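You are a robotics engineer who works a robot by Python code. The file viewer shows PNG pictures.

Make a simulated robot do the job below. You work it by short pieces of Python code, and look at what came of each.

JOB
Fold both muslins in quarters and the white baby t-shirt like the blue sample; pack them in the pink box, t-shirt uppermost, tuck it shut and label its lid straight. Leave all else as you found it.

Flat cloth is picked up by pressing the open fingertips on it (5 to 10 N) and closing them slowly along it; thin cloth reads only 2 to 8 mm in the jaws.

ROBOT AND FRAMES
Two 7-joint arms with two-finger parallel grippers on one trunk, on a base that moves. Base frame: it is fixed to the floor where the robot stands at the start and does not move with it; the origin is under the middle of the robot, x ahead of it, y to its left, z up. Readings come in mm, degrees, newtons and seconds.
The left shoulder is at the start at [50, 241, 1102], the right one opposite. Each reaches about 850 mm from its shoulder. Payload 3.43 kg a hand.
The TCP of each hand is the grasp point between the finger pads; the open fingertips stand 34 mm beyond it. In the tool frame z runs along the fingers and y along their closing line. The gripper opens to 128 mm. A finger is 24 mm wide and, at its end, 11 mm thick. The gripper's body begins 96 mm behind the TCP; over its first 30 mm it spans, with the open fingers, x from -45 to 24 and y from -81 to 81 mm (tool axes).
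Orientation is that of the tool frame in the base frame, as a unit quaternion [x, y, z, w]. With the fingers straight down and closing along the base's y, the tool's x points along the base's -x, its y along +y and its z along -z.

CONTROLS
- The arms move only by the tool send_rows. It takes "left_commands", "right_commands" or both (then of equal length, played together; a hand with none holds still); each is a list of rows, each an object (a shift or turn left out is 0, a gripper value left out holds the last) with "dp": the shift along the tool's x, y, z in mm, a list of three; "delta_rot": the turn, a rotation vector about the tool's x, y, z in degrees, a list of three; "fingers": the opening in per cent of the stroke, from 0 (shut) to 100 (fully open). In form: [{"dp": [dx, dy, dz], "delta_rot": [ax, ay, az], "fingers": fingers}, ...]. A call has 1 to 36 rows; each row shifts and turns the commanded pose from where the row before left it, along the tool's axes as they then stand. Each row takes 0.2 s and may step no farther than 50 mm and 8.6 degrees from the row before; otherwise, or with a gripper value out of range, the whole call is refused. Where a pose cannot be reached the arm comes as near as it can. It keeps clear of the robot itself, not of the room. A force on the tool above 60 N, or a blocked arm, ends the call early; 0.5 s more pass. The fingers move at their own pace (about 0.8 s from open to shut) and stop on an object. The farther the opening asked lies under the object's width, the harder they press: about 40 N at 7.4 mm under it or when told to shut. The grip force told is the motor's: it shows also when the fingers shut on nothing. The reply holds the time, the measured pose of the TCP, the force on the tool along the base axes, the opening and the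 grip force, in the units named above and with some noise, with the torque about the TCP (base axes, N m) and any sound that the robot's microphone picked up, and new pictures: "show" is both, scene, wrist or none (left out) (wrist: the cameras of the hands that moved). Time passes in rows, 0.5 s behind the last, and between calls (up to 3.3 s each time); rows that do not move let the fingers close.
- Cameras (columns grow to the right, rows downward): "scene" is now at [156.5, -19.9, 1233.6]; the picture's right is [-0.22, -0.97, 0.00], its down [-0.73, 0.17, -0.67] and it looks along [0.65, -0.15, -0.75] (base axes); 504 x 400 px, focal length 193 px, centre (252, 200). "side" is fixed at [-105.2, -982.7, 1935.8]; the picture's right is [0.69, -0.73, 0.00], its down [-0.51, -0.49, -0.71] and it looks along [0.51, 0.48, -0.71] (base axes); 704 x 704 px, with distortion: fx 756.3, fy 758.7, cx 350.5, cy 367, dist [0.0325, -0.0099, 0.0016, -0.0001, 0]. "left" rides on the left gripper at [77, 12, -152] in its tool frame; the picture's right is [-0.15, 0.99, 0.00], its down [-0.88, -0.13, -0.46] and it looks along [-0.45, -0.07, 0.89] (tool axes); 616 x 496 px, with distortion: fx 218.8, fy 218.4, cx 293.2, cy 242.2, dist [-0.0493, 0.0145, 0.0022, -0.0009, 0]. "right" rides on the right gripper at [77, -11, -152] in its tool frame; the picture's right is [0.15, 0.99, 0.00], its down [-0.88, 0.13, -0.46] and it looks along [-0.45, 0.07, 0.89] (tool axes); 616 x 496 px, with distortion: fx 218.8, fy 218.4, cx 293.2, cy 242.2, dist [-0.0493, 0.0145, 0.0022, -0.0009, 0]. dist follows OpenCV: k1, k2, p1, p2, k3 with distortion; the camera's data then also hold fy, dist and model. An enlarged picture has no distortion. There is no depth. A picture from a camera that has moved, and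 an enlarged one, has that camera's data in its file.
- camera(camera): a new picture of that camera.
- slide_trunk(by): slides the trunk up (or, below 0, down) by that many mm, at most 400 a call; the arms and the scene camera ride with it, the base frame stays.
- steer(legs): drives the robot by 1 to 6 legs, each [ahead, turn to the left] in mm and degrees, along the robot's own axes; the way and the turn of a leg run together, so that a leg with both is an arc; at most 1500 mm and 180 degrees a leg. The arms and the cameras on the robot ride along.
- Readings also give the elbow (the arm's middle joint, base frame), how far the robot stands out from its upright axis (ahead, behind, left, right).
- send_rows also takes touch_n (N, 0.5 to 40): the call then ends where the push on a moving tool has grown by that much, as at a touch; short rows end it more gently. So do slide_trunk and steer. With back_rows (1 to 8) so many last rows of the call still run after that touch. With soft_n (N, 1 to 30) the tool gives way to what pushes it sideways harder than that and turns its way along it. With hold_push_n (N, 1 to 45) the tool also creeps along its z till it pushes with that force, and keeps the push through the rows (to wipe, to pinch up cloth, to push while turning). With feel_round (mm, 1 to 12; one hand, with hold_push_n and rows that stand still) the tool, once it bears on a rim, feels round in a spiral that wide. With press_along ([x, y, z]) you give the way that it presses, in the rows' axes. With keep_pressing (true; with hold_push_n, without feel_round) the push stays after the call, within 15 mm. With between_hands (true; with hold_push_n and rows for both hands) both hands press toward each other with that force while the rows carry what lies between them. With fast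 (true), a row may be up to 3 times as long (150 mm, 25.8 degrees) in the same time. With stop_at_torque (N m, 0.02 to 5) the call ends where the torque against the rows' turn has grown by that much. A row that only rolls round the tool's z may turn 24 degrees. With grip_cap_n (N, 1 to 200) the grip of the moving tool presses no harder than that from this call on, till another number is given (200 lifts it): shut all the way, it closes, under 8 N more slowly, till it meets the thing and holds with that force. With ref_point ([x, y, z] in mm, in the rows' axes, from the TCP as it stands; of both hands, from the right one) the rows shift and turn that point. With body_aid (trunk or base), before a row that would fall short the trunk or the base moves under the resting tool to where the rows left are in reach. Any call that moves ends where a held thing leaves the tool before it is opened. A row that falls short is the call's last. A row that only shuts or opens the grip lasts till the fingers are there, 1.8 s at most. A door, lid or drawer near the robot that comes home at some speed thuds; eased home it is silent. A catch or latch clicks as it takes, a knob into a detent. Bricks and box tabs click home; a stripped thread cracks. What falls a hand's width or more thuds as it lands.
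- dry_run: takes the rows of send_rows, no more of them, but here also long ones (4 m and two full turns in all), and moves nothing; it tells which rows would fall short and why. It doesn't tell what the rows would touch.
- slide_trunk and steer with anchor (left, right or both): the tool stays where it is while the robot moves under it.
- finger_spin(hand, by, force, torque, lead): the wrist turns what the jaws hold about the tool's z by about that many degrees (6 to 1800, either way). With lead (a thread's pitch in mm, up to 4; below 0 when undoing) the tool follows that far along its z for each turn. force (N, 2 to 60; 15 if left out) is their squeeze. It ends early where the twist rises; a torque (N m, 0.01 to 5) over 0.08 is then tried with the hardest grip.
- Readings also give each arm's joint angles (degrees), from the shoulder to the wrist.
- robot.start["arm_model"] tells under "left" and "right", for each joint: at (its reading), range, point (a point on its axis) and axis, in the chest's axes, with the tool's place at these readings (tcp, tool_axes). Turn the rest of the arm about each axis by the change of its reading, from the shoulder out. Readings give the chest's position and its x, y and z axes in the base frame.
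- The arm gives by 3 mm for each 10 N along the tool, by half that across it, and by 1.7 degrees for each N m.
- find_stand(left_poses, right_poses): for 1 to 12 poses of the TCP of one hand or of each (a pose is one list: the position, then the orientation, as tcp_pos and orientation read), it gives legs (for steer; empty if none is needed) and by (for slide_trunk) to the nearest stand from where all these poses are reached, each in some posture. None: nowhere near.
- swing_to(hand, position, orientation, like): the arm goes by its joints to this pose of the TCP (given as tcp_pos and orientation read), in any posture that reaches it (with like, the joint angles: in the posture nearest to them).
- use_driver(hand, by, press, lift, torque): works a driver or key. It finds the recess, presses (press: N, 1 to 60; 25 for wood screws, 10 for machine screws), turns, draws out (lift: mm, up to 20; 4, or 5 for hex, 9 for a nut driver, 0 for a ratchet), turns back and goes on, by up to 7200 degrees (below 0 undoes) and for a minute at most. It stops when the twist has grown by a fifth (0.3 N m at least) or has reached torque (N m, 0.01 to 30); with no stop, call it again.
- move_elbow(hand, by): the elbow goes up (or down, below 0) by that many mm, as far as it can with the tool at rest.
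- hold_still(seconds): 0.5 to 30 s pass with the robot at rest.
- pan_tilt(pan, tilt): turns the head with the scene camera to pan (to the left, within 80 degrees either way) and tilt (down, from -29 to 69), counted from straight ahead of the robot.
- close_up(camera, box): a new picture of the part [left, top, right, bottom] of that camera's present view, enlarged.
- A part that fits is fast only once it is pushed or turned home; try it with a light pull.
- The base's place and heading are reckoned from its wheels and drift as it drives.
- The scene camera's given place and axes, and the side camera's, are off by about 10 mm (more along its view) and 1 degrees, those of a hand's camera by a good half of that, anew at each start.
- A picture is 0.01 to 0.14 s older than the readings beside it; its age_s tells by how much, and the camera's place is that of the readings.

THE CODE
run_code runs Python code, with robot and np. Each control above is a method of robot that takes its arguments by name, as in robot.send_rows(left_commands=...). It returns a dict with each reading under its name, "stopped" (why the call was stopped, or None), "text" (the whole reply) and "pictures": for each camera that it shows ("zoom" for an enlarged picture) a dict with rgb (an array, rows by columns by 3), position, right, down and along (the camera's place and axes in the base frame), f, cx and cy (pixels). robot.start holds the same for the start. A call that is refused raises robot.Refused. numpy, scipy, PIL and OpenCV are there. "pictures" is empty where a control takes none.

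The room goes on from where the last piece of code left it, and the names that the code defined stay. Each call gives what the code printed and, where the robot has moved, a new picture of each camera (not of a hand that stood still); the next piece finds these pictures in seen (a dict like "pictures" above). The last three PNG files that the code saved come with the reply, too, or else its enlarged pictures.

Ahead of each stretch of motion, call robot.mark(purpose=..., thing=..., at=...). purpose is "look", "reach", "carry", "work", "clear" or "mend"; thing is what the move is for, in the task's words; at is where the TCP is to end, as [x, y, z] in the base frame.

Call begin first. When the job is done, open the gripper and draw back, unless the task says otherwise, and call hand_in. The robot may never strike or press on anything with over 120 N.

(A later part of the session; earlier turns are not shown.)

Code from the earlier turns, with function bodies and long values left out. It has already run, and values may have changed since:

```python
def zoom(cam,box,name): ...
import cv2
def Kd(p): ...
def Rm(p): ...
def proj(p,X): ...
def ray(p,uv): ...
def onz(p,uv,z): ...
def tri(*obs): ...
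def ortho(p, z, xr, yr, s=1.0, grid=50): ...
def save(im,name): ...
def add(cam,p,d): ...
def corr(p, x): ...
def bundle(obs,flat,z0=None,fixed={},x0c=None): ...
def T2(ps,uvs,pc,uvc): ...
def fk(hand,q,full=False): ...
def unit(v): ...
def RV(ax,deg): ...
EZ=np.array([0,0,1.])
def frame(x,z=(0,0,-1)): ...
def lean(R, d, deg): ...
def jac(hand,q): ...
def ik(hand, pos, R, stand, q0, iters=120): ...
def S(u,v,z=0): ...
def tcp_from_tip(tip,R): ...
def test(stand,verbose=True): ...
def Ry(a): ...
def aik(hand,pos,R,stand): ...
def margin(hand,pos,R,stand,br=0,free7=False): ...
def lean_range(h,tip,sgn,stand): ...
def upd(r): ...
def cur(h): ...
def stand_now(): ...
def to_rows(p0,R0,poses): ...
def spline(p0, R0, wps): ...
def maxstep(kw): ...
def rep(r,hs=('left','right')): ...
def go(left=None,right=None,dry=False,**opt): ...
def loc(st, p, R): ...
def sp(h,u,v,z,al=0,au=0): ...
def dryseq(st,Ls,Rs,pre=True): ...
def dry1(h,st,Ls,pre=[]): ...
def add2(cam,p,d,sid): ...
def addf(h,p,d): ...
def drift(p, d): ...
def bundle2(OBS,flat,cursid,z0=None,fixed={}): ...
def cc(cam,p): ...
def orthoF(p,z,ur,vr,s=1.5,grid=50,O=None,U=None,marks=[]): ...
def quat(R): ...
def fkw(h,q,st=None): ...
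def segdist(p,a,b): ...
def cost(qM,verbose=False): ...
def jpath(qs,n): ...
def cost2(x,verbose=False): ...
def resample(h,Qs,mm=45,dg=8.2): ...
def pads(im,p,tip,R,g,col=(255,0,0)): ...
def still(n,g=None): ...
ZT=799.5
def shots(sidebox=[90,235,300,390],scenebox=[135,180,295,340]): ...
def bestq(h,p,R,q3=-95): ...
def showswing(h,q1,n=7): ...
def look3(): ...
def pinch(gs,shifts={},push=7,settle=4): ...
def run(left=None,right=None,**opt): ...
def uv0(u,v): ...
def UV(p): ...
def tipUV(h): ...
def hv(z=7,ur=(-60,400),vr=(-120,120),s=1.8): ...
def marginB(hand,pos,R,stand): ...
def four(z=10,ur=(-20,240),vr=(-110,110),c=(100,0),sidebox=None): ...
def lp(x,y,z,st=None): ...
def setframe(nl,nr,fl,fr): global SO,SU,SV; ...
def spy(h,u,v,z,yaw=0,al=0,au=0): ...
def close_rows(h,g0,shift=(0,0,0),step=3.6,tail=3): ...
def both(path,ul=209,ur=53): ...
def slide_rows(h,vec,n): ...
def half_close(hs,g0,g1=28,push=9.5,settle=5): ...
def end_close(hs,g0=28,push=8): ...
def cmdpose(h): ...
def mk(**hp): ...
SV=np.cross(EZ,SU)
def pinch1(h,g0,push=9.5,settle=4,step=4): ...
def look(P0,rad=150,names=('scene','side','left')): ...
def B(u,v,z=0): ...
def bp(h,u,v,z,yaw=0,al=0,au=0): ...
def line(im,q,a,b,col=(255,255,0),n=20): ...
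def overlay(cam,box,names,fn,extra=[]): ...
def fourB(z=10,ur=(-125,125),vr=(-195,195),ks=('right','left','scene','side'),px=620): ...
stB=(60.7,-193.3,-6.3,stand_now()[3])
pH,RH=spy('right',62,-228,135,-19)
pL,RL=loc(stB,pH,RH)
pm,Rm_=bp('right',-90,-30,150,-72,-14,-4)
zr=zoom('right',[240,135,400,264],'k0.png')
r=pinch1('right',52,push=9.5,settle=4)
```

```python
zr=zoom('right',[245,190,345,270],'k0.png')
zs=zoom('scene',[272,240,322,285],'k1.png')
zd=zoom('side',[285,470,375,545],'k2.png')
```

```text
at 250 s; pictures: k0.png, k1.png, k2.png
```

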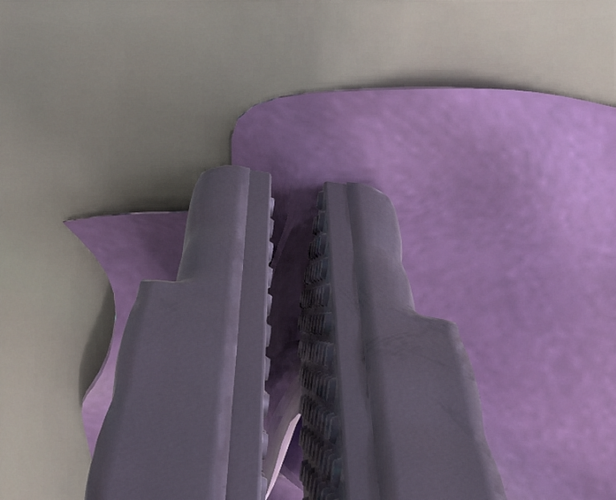

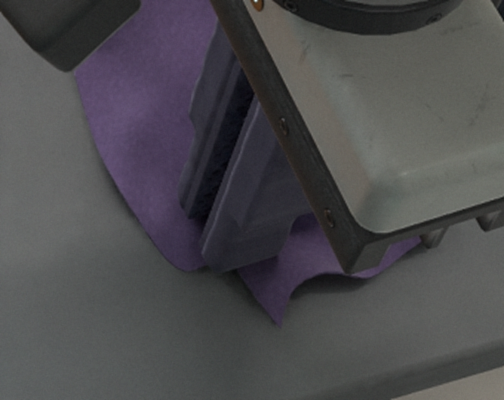

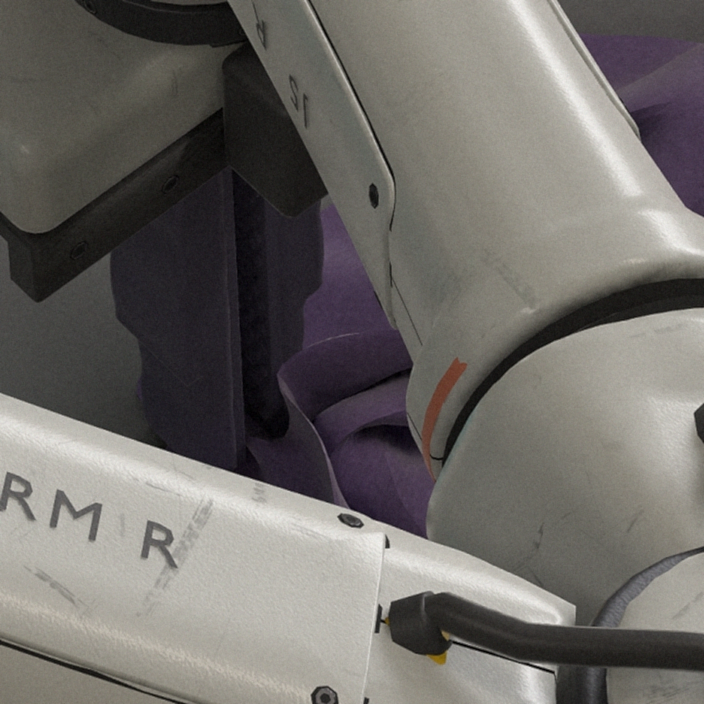

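```python
robot.mark(purpose='work',thing='purple muslin',at=spy('right',38,-215,35,2)[0].tolist())
r=upd(robot.send_rows(right_commands=still(2,0),hold_push_n=8)); rep(r,['right'])
if r['right_finger_gap']>0.8:
    r=run(right=[(5,*spy('right',38,-212,40,2),0)])
Pc=look(S(50,-220,15),110,('scene','side','right'))
```

```text
t 250.8 stopped: None
  right tcp [ 377.5 -418.5  837.2] tip [ 377.6 -418.6  803.2] F [ 0.3 -2.   9.1] gap 6.7 grip 9.7 q [  63.   51.  -84.  125. -113.   87.  -19.] elb [ 245. -686. 1097.]
  | right joints allow a turn about the tool's z of: [210.0, -160.0]
t 252.2 stopped: None
  right tcp [ 376.7 -413.5  873.6] tip [ 376.7 -413.6  839.6] F [ 0.  -1.1  1.1] gap 1.6 grip 39.7 q [  66.   51.  -81.  128. -108.   91.  -17.] elb [ 252. -686. 1109.]
  | right joints allow a turn about the tool's z of: [200.0, -160.0]
at 252 s; pictures: scene, right, side, k0.png, k1.png, k2.png
```

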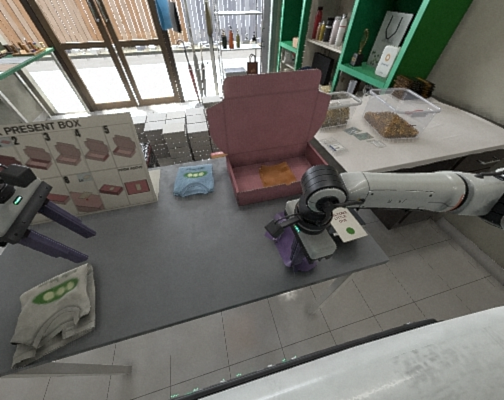

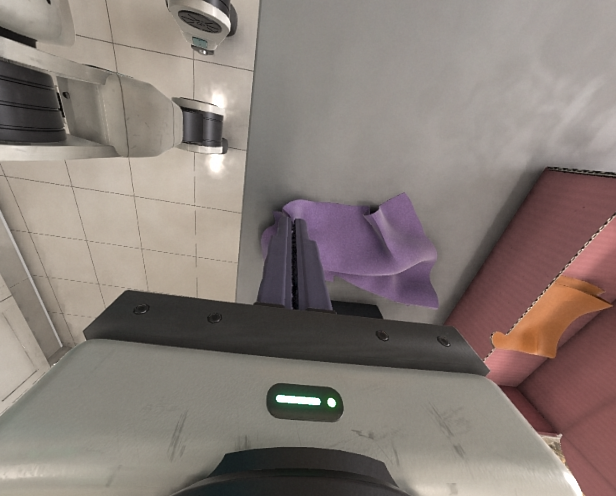

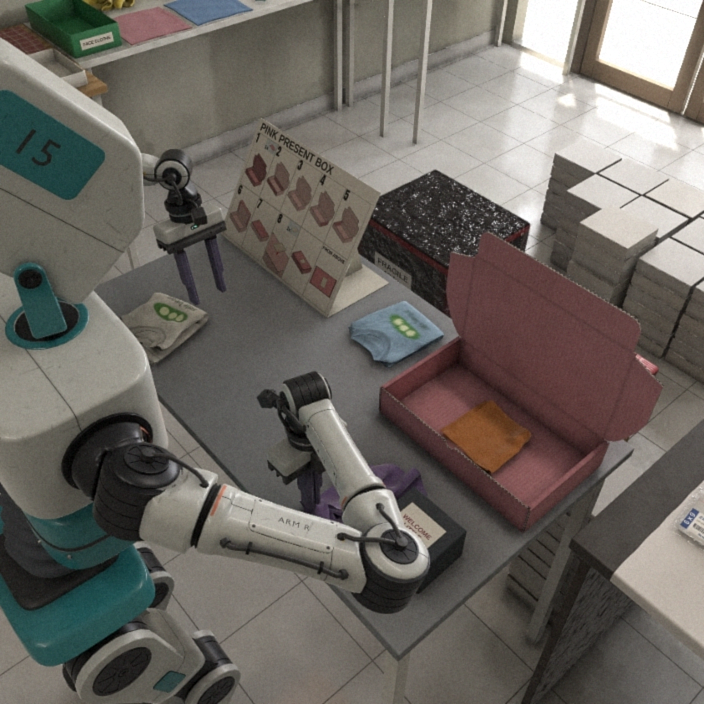

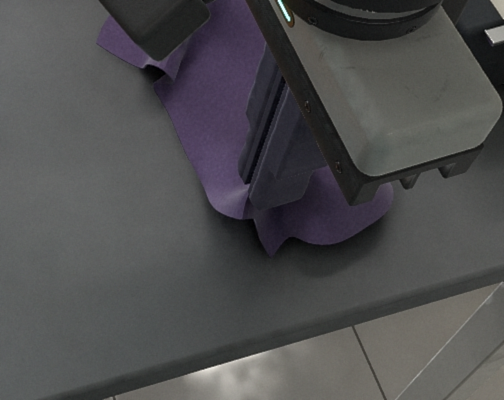

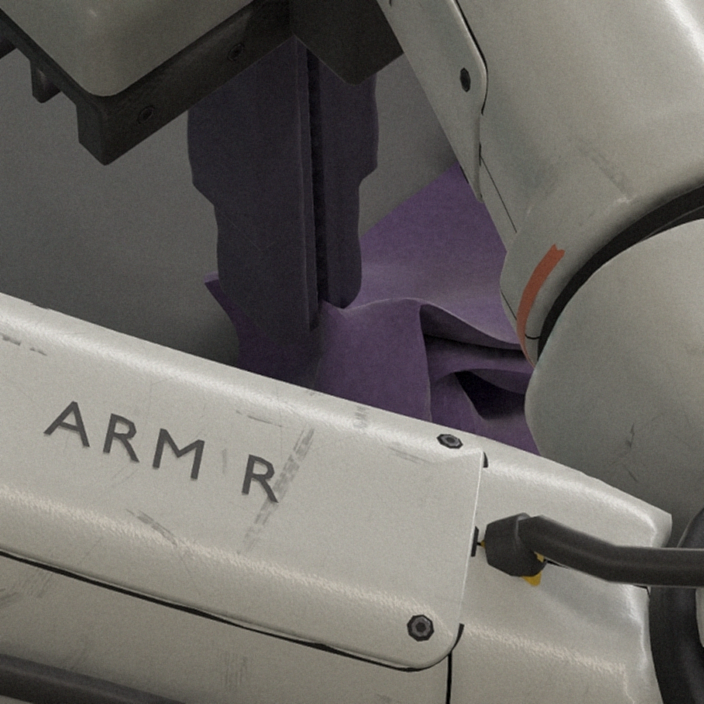

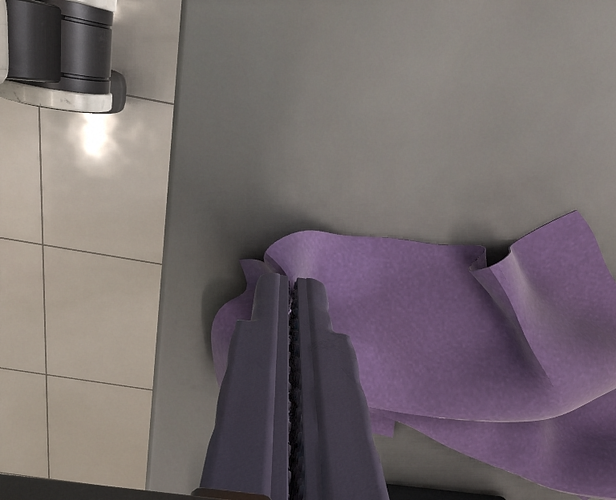

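```python
robot.mark(purpose='work',thing='purple muslin',at=spy('right',110,-70,370,2)[0].tolist())
r=run(right=[(8,*spy('right',70,-160,150,2),0),(8,*spy('right',100,-100,270,2),0),(7,*spy('right',110,-70,370,2),0)])
Pc=look(S(110,-70,210),230,('scene','side','left'))
```

```text
t 257.3 stopped: None
  right tcp [ 463.5 -280.9 1204.4] tip [ 463.5 -280.7 1170.4] F [-0.6  0.2  0.5] gap 1.6 grip 39.8 q [123.  17. -88.  84. -59. 104. -21.] elb [ 327. -537. 1358.]
  | right joints allow a turn about the tool's z of: [230.0, -150.0]
at 258 s; pictures: scene, right, side, k0.png, k1.png, k2.png
```

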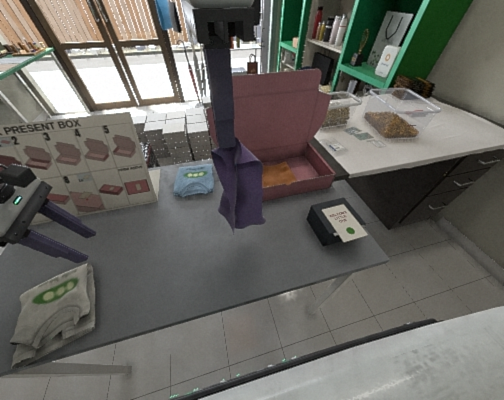

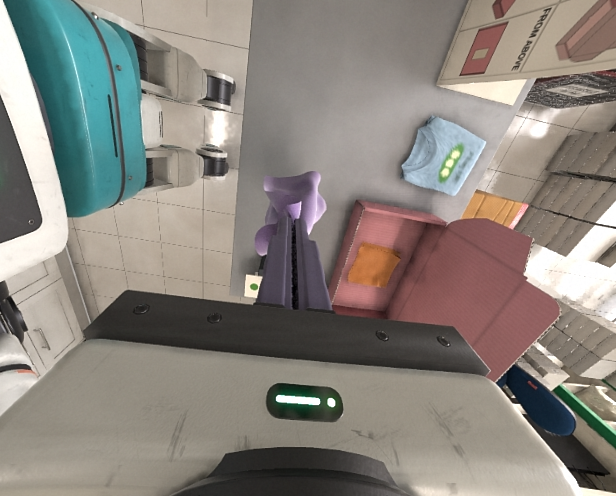

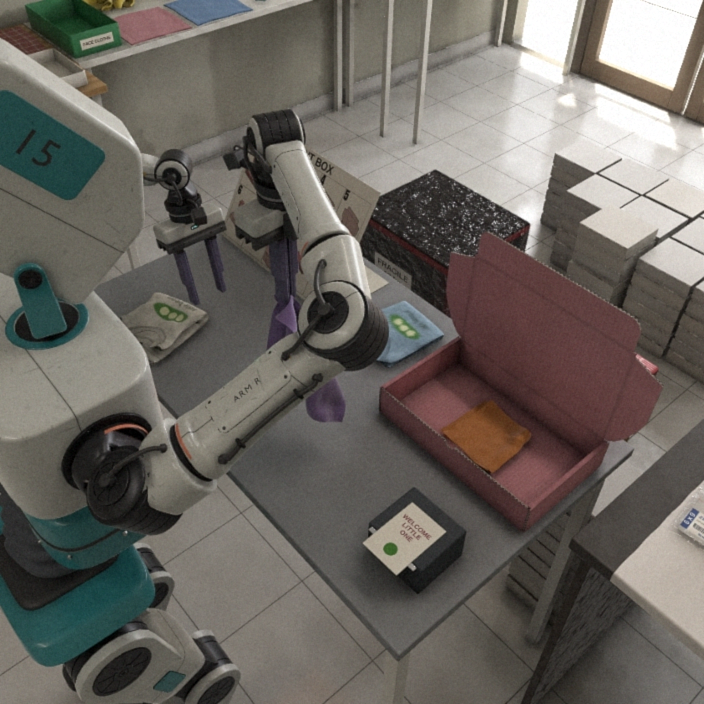

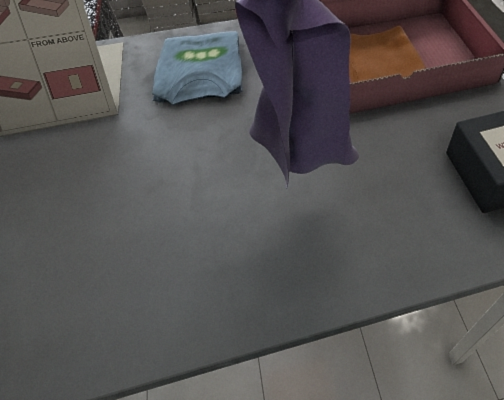

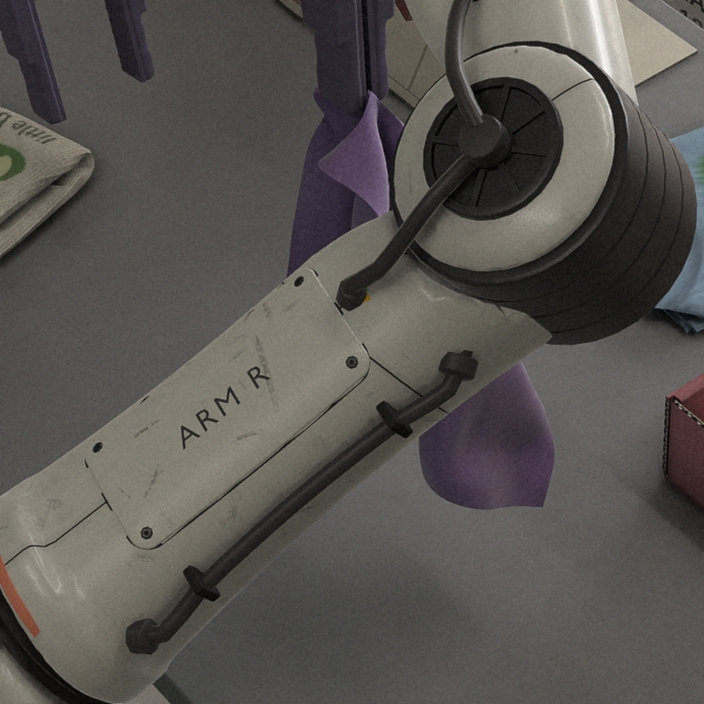

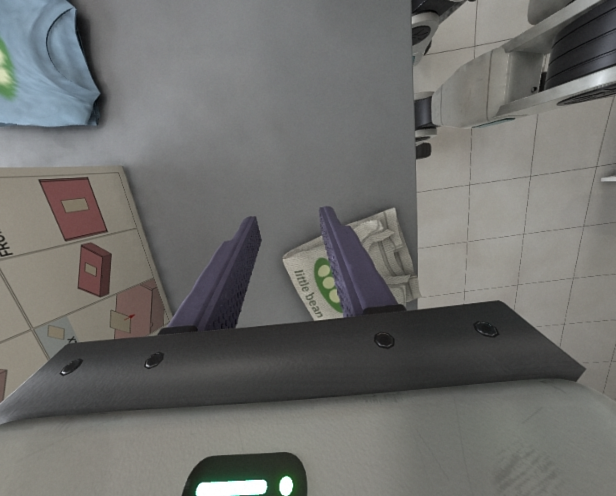

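```python
zs=zoom('scene',[170,130,310,241],'k0.png')
zr=zoom('right',[225,155,365,268],'k1.png')
zd=zoom('side',[230,280,380,430],'k2.png')
```

```text
at 259 s; pictures: k0.png, k1.png, k2.png
```

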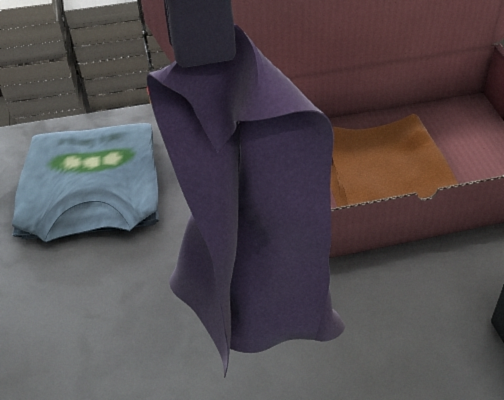

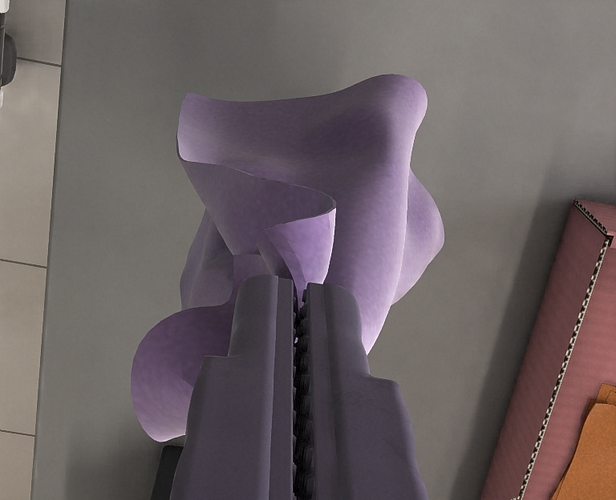

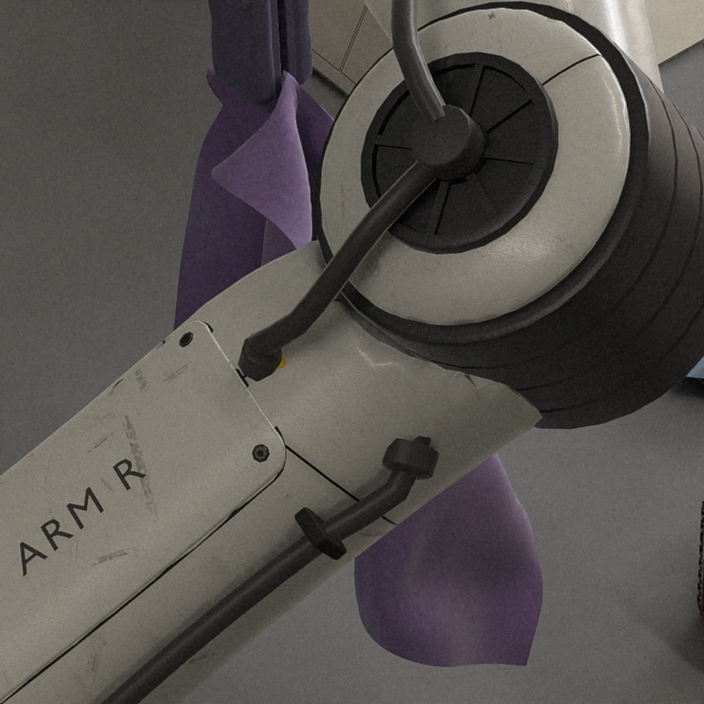

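```python
qs,qr,qd=cc('scene',zs),cc('right',zr),cc('side',zd)
def uvz(P_): return np.array([*UV(P_),P_[2]-ZT])
def epi(qa,uv,qb,im,zs_=range(60,380,20),col=(255,255,0)):
    for z_ in zs_:
        P_=onz(qa,uv,ZT+z_); w=proj(qb,[P_])[0]
        cv2.circle(im,(int(w[0]),int(w[1])),2,col,-1); cv2.putText(im,str(z_),(int(w[0])+3,int(w[1])),0,0.35,col,1)
im=zr['rgb'].copy()
epi(qs,(225,377),qr,im); epi(qs,(172,285),qr,im,col=(0,255,255)); epi(qs,(344,328),qr,im,col=(255,0,0))
save(im,'k0.png')
im=zd['rgb'].copy()
epi(qs,(225,377),qd,im); epi(qs,(172,285),qd,im,col=(0,255,255)); epi(qs,(344,328),qd,im,col=(255,0,0))
save(im,'k1.png')
for z_ in (120,150,180,210): print(z_,uvz(onz(qs,(225,377),ZT+z_)),uvz(onz(qs,(172,285),ZT+z_)))
```

```text
120 [105.3 -61.5 120. ] [194.6 -36.9 120. ]
150 [ 86.7 -60.4 150. ] [169.4 -37.6 150. ]
180 [ 68.1 -59.3 180. ] [144.3 -38.3 180. ]
210 [ 49.5 -58.2 210. ] [119.2 -39.  210. ]
at 259 s; pictures: k0.png, k1.png
```

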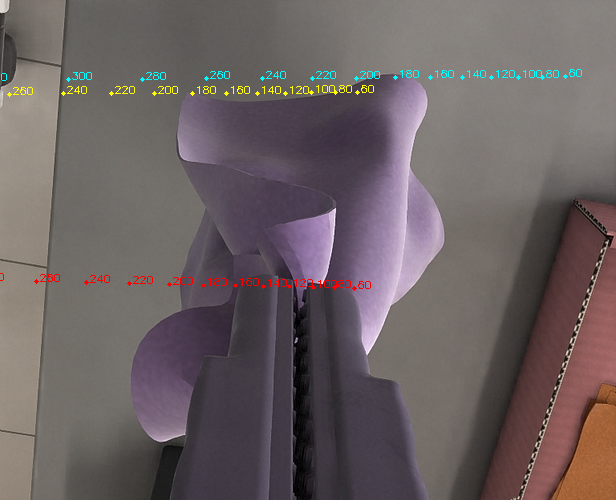

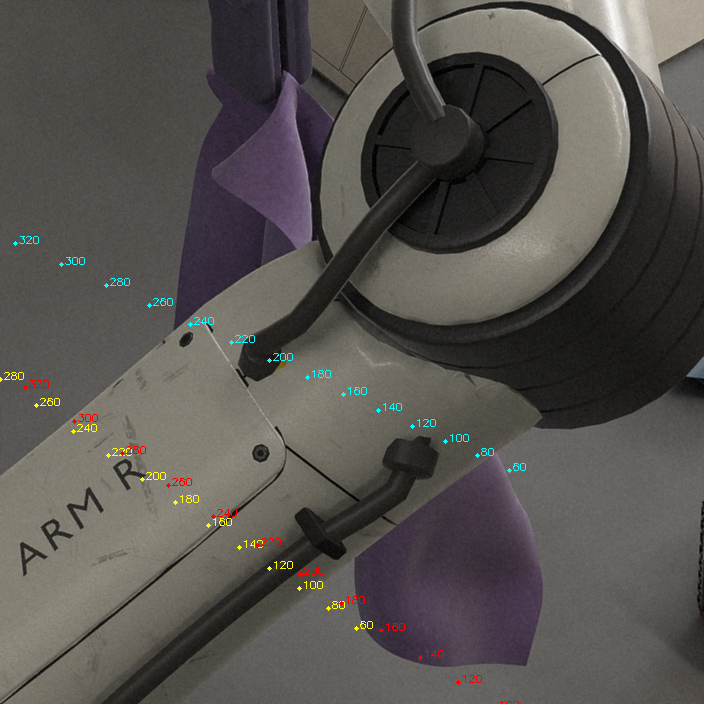

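```python
def lpose(u,v,z,yaw,al,back=0):
    R=RV(EZ,yaw)@lean(frame(-SV),SV,al); return tcp_from_tip(S(u,v,z)-back*R[:,2],R),R
pl,Rl=lpose(132,-32,186,14,58,85)
print(pl,marginB('left',pl,Rl,stand_now()),bestq('left',pl,Rl))
pg,Rg=lpose(132,-32,186,14,58,-28); print(marginB('left',pg,Rg,stand_now()),bestq('left',pg,Rg))
robot.mark(purpose='reach',thing='purple muslin',at=pl.tolist())
r=run(left=[(7,*lpose(150,160,185,6,35),40),(9,pl,Rl,30)],right=[(13,*spy('right',120,-75,375,-90),0),(3,*spy('right',120,-75,375,-90),0)])
```

```text
[ 475.4 -143.7 1048.6] 17.0366918620048 [ 90.6  70.6 -94.4 127.  -62.5  33.9 -35.6]
24.147363047301567 [ 81.8  50.6 -96.  119.9 -90.2  24.5 -12.3]
t 262.8 stopped: None
  left tcp [ 475.6 -143.9 1048.9] tip [ 479.6 -172.4 1030.7] F [ 1.6 -1.5 -3.3] gap 30.1 grip 0.1 q [ 85.  70. -88. 127. -65.  36. -34.] elb [ 293.  311. 1181.]
  right tcp [ 473.1 -285.  1208.8] tip [ 473.  -284.9 1174.8] F [-1.  -0.8  0.7] gap 1.6 grip 40.0 q [ 134.   15. -104.   81.  -48.   96.   63.] elb [ 298. -525. 1399.]
  | left joints allow a turn about the tool's z of: [140.0, -240.0]
  | right joints allow a turn about the tool's z of: [130.0, -240.0]
at 263 s; pictures: scene, right, left, side
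```

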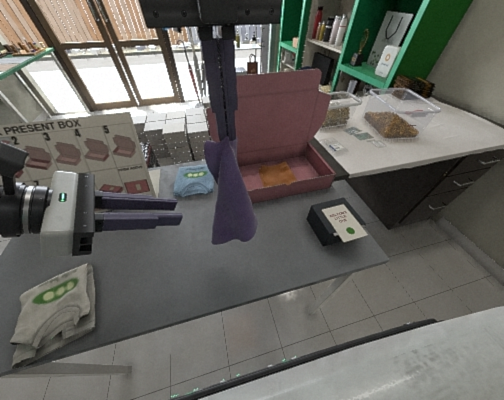

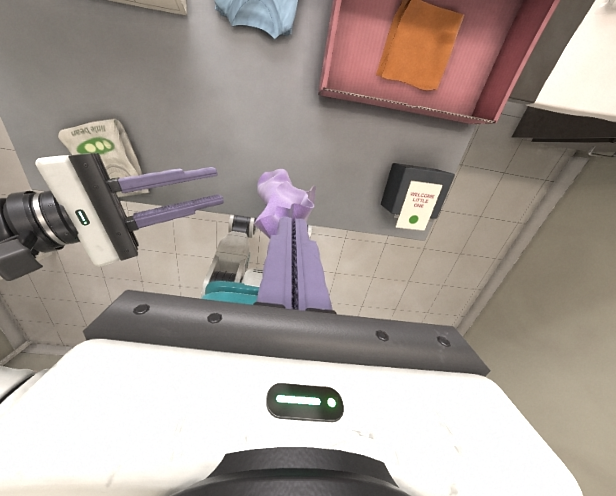

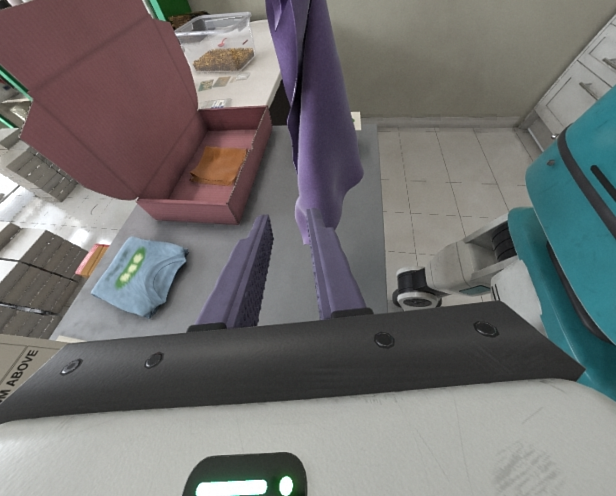

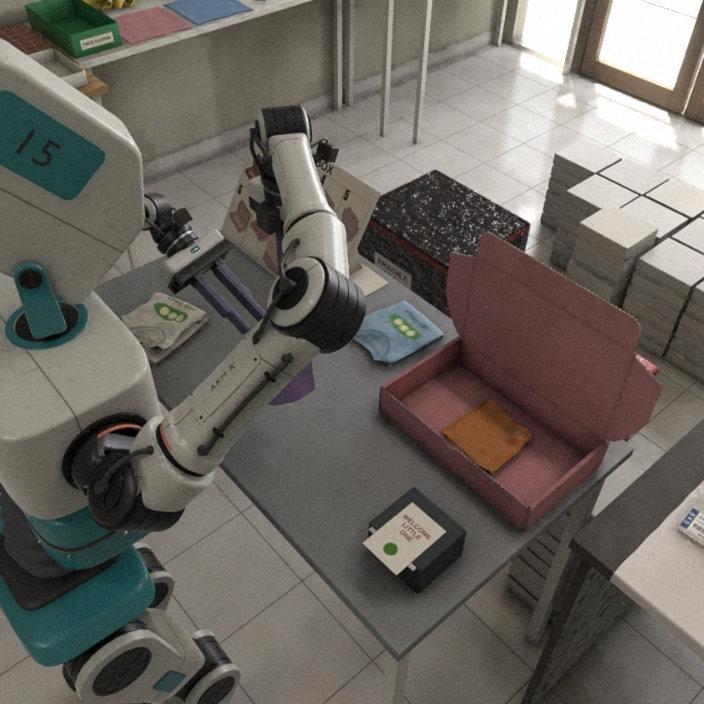

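```python
zs=zoom('scene',[150,130,300,250],'k0.png')
zr=zoom('right',[195,150,335,263],'k1.png')
zl=zoom('left',[190,30,450,260],'k2.png')
```

```text
at 264 s; pictures: k0.png, k1.png, k2.png
```

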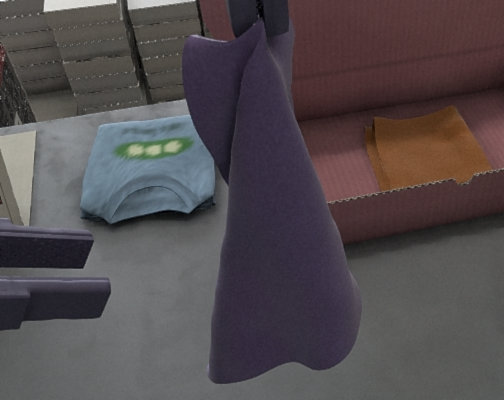

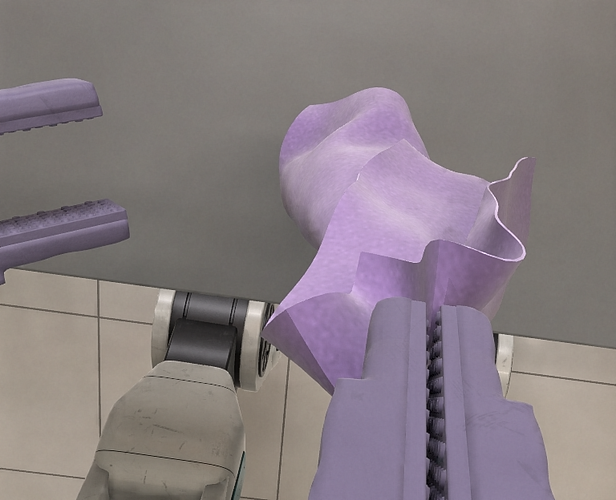

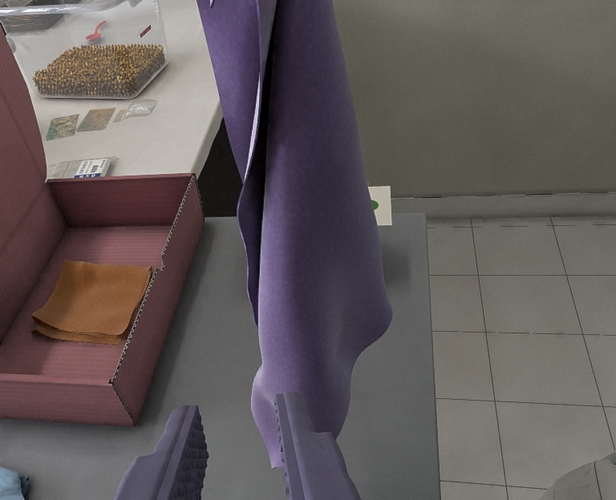

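```python
qs,qr,ql=cc('scene',zs),cc('right',zr),cc('left',zl)
im=zl['rgb'].copy(); im=np.clip(im*1.4,0,255).astype(np.uint8)
epi(qs,(211,381),ql,im,range(100,260,20)); epi(qs,(345,365),ql,im,range(100,260,20),col=(0,255,255)); epi(qs,(222,240),ql,im,range(200,320,20),col=(255,0,0))
save(im,'k0.png')
im=zr['rgb'].copy()
epi(qs,(211,381),qr,im,range(100,260,20)); epi(qs,(345,365),qr,im,range(100,260,20),col=(0,255,255)); epi(qs,(222,240),qr,im,range(200,320,20),col=(255,0,0))
save(im,'k1.png')
zl2=zoom('left',[260,140,400,253],'k2.png'); save(np.clip(zl2['rgb']*1.5,0,255).astype(np.uint8),'k2.png')
for z_ in (120,150,180,210): print(z_,uvz(onz(qs,(211,381),ZT+z_)))
```

```text
120 [ 90.8 -11.4 120. ]
150 [ 73.3 -13.9 150. ]
180 [ 55.7 -16.5 180. ]
210 [ 38.2 -19.  210. ]
at 264 s; pictures: k0.png, k1.png, k2.png
```

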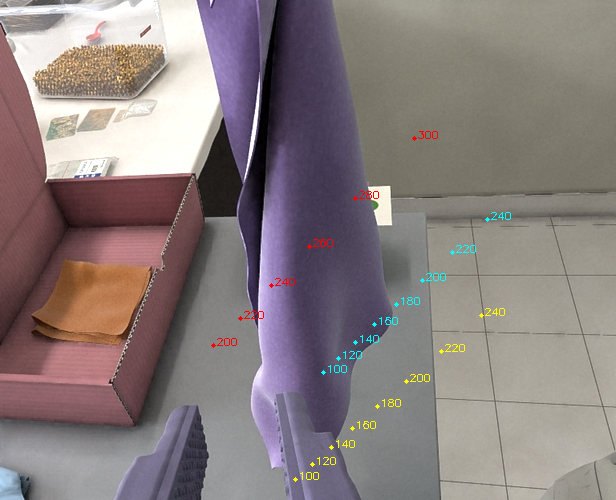

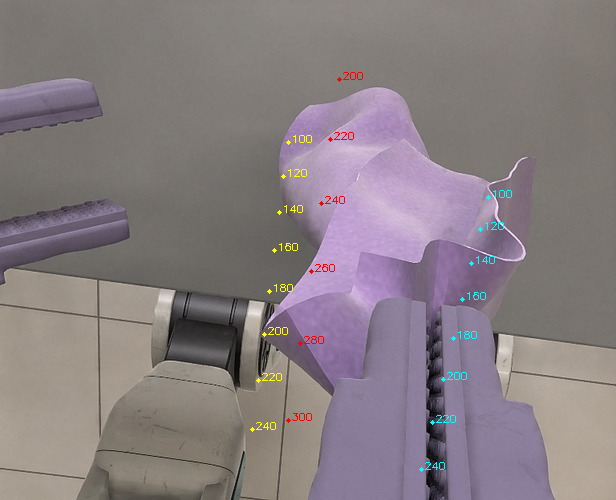

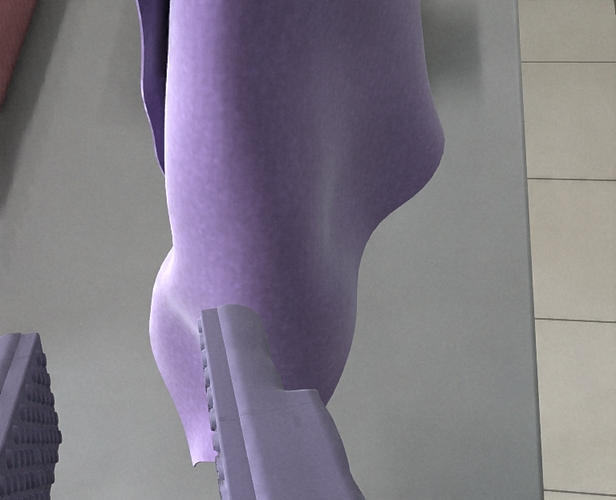

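```python
zl3=robot.camera(camera='left')['pictures']['left']
zl=zoom('left',[220,0,420,250],'k2.png'); ql=cc('left',zl)
im=np.clip(zl['rgb']*1.5,0,255).astype(np.uint8)
pts={'a':((405,142),(255,255,0)),'b':((360,178),(0,255,255)),'c':((528,158),(255,0,0)),'d':((308,105),(0,255,0))}
for k,(uv,col) in pts.items():
    epi(qr,uv,ql,im,range(80,360,20),col)
    print(k,[uvz(onz(qr,uv,ZT+z_)).round().tolist() for z_ in (100,180,260,340)])
save(im,'k0.png')
zd=zoom('side',[230,290,350,410],'k2.png'); qd=cc('side',zd)
im=np.clip(zs['rgb']*1.5,0,255).astype(np.uint8)
for k,(uv,col) in pts.items(): epi(qr,uv,qs,im,range(80,360,20),col)
save(im,'k1.png')
```

```text
a [[111.0, -65.0, 100.0], [127.0, -65.0, 180.0], [142.0, -64.0, 260.0], [158.0, -64.0, 340.0]]
b [[91.0, -46.0, 100.0], [110.0, -49.0, 180.0], [129.0, -51.0, 260.0], [148.0, -54.0, 340.0]]
c [[113.0, -125.0, 100.0], [128.0, -115.0, 180.0], [143.0, -104.0, 260.0], [159.0, -93.0, 340.0]]
d [[121.0, -17.0, 100.0], [135.0, -25.0, 180.0], [149.0, -33.0, 260.0], [163.0, -40.0, 340.0]]
at 264 s; pictures: k0.png, k2.png, k1.png
```

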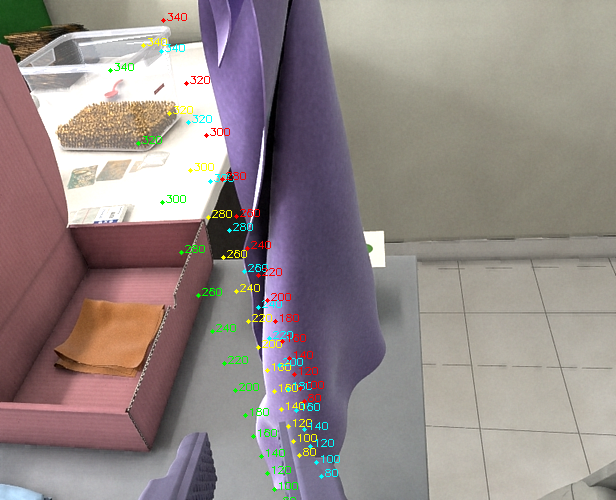

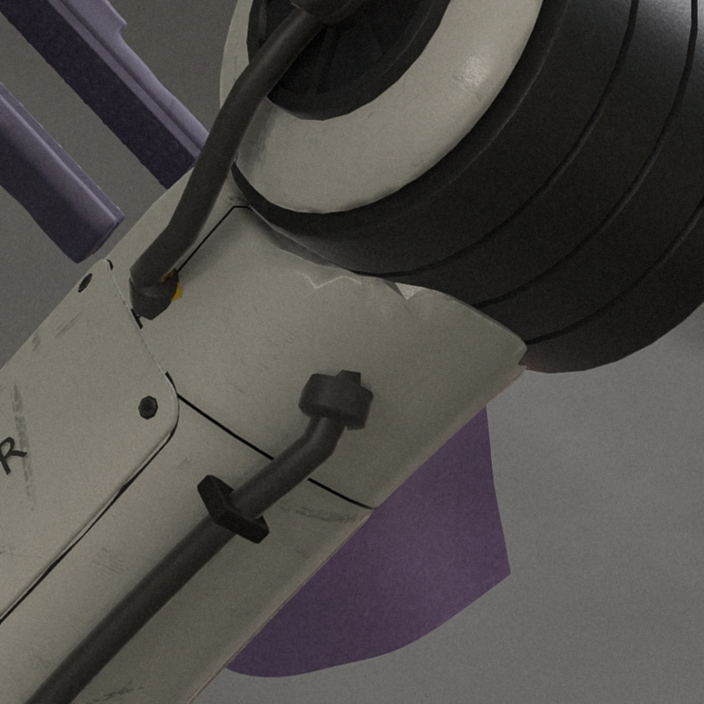

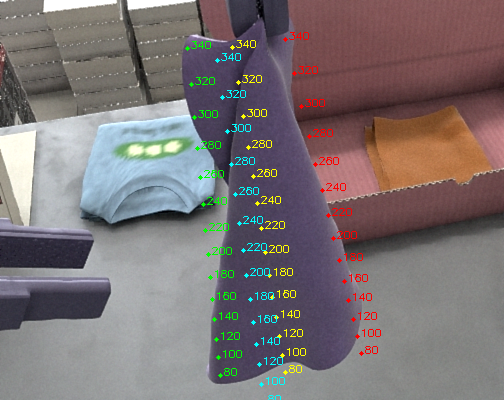

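```python
print(uvz(tri((qd,(510,573)),(qr,(528,158)))[0]),tri((qd,(510,573)),(qr,(528,158)))[1])
robot.mark(purpose='mend',thing='purple muslin',at=spy('right',120,-85,375,0)[0].tolist())
wp=[]
for k in range(1,17):
    s_=0.5-0.5*np.cos(np.pi*k/16); wp.append((1,*spy('right',120,-75-10*s_,375,-90+86*s_),0))
r=run(right=wp)
zs=zoom('scene',[150,130,300,250],'k0.png')
zr=zoom('right',[195,150,395,311],'k1.png')
zl=zoom('left',[190,0,450,260],'k2.png')
```

```text
[ 129.9 -115.1  182.3] [1.4800406911257444, 1.4800406911259072]
t 267.7 stopped: None
  right tcp [ 472.3 -295.1 1208.3] tip [ 472.3 -295.  1174.3] F [-0.2  0.5  1.5] gap 1.6 grip 40.1 q [123.  18. -89.  83. -59. 105. -17.] elb [ 325. -543. 1357.]
  | right joints allow a turn about the tool's z of: [220.0, -160.0]
at 268 s; pictures: scene, right, side, k0.png, k1.png, k2.png
```

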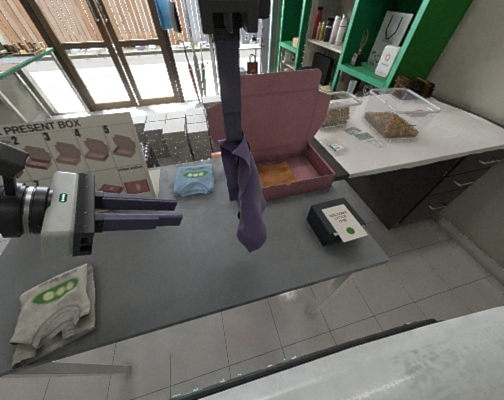

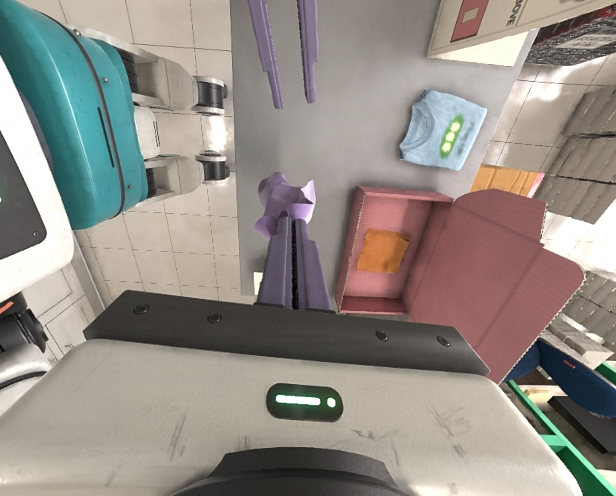

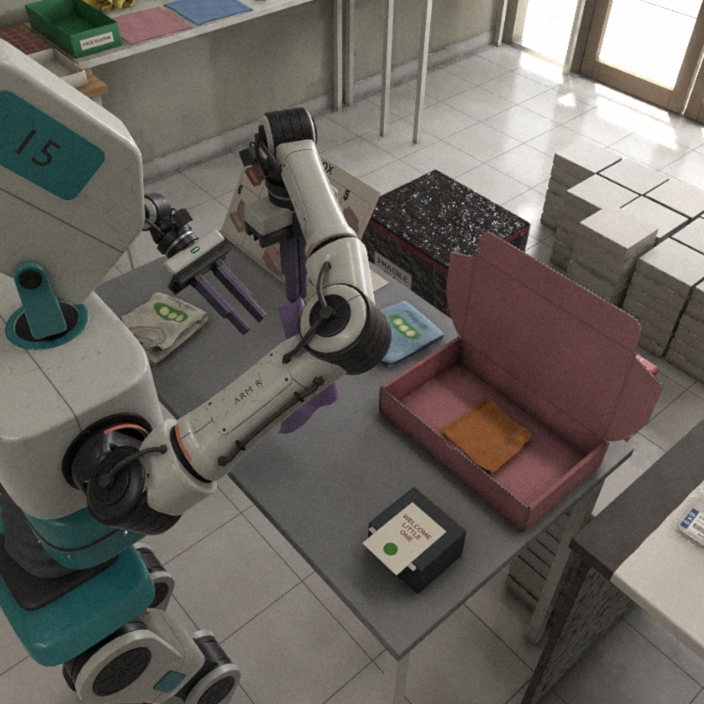

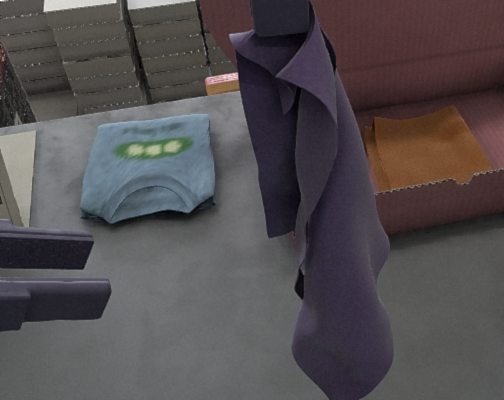

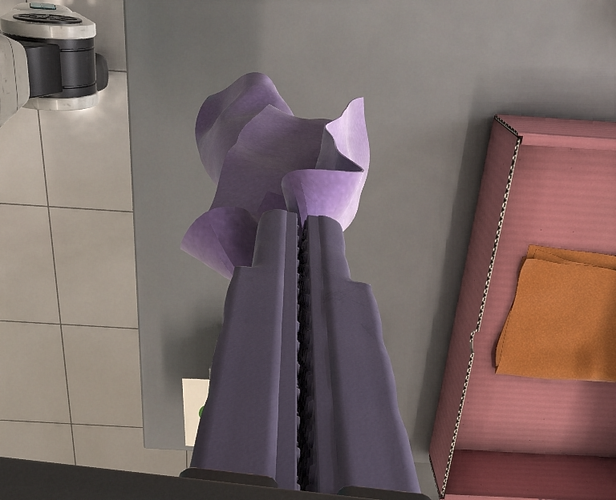

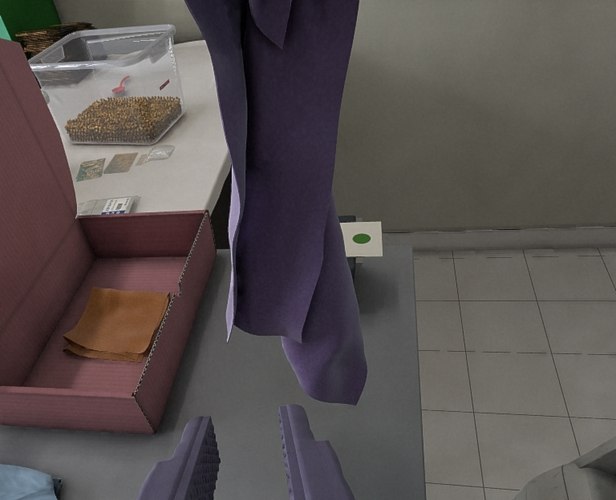

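```python
qs,qr,ql=cc('scene',zs),cc('right',zr),cc('left',zl)
Bc,e=tri((qs,(268,237)),(qr,(362,97)),(ql,(227,343))); print(uvz(Bc),e)
Dc,e=tri((qs,(299,297)),(ql,(302,342))); print('D',uvz(Dc),e)
im=np.clip(zl['rgb']*1.5,0,255).astype(np.uint8); im2=np.clip(zs['rgb']*1.5,0,255).astype(np.uint8)
for uv,col in (((326,122),(255,255,0)),((368,160),(0,255,255)),((343,116),(255,0,0))):
    epi(qr,uv,ql,im,range(160,340,20),col); epi(qr,uv,qs,im2,range(160,340,20),col)
    print(uv,[uvz(onz(qr,uv,ZT+z_)).round().tolist() for z_ in (180,220,260,300)])
save(im,'k0.png'); save(im2,'k1.png')
zl2=zoom('left',[240,100,360,200],'k2.png'); save(np.clip(zl2['rgb']*1.6,0,255).astype(np.uint8),'k2.png')
print(tipUV('left'))
```

```text
[156.6 -69.3 186.1] [0.08829800399121202, 0.5321945951885948, 0.6005778728956527]
D [105.2 -81.  178.2] [0.01837130825218808, 0.018371308252100284]
(326, 122) [[138.0, -86.0, 180.0], [135.0, -78.0, 220.0], [133.0, -69.0, 260.0], [130.0, -60.0, 300.0]]
(368, 160) [[165.0, -107.0, 180.0], [160.0, -96.0, 220.0], [154.0, -85.0, 260.0], [149.0, -74.0, 300.0]]
(343, 116) [[147.0, -82.0, 180.0], [144.0, -74.0, 220.0], [140.0, -66.0, 260.0], [137.0, -57.0, 300.0]]
[114.8  38.  230.1]
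at 268 s; pictures: k0.png, k1.png, k2.png
```

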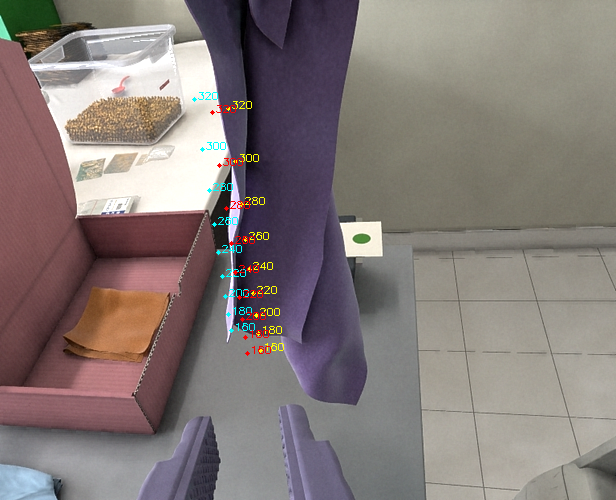

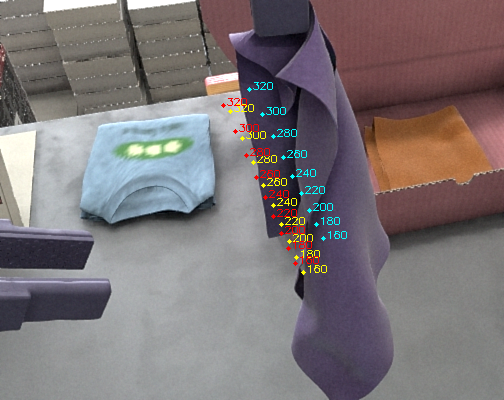

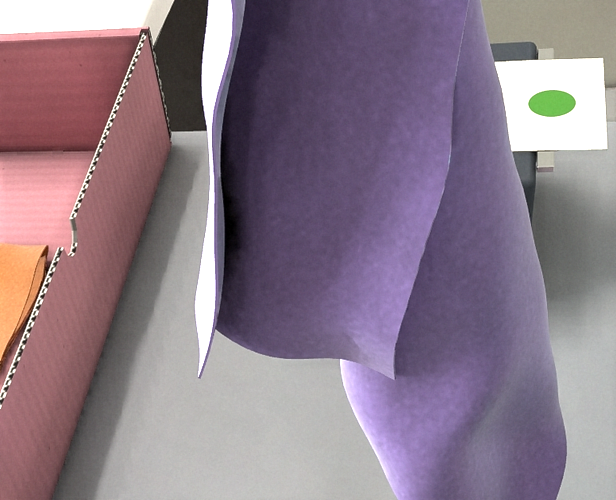

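```python
pg,Rg=lpose(163.5,-91,190,13,58)
robot.mark(purpose='reach',thing='purple muslin',at=pg.tolist())
r=run(left=[(4,*lpose(163.5,-91,190,13,58,62),22),(6,pg,Rg,22)])
zs=zoom('scene',[170,150,290,245],'k0.png'); save(np.clip(zs['rgb']*1.5,0,255).astype(np.uint8),'k0.png')
zr=zoom('right',[245,140,365,237],'k1.png')
zl=zoom('left',[220,140,380,270],'k2.png'); save(np.clip(zl['rgb']*1.5,0,255).astype(np.uint8),'k2.png')
```

```text
t 270.4 stopped: None
  left tcp [ 510.9 -277.  1008.4] tip [ 514.3 -305.7  990.5] F [ 2.  -1.7 -3.3] gap 22.1 grip 0.0 q [ 86.  42. -96. 112. -84.  25. -14.] elb [ 401.  207. 1172.]
  | left joints allow a turn about the tool's z of: [160.0, -320.0]
at 271 s; pictures: scene, left, side, k0.png, k1.png, k2.png
```

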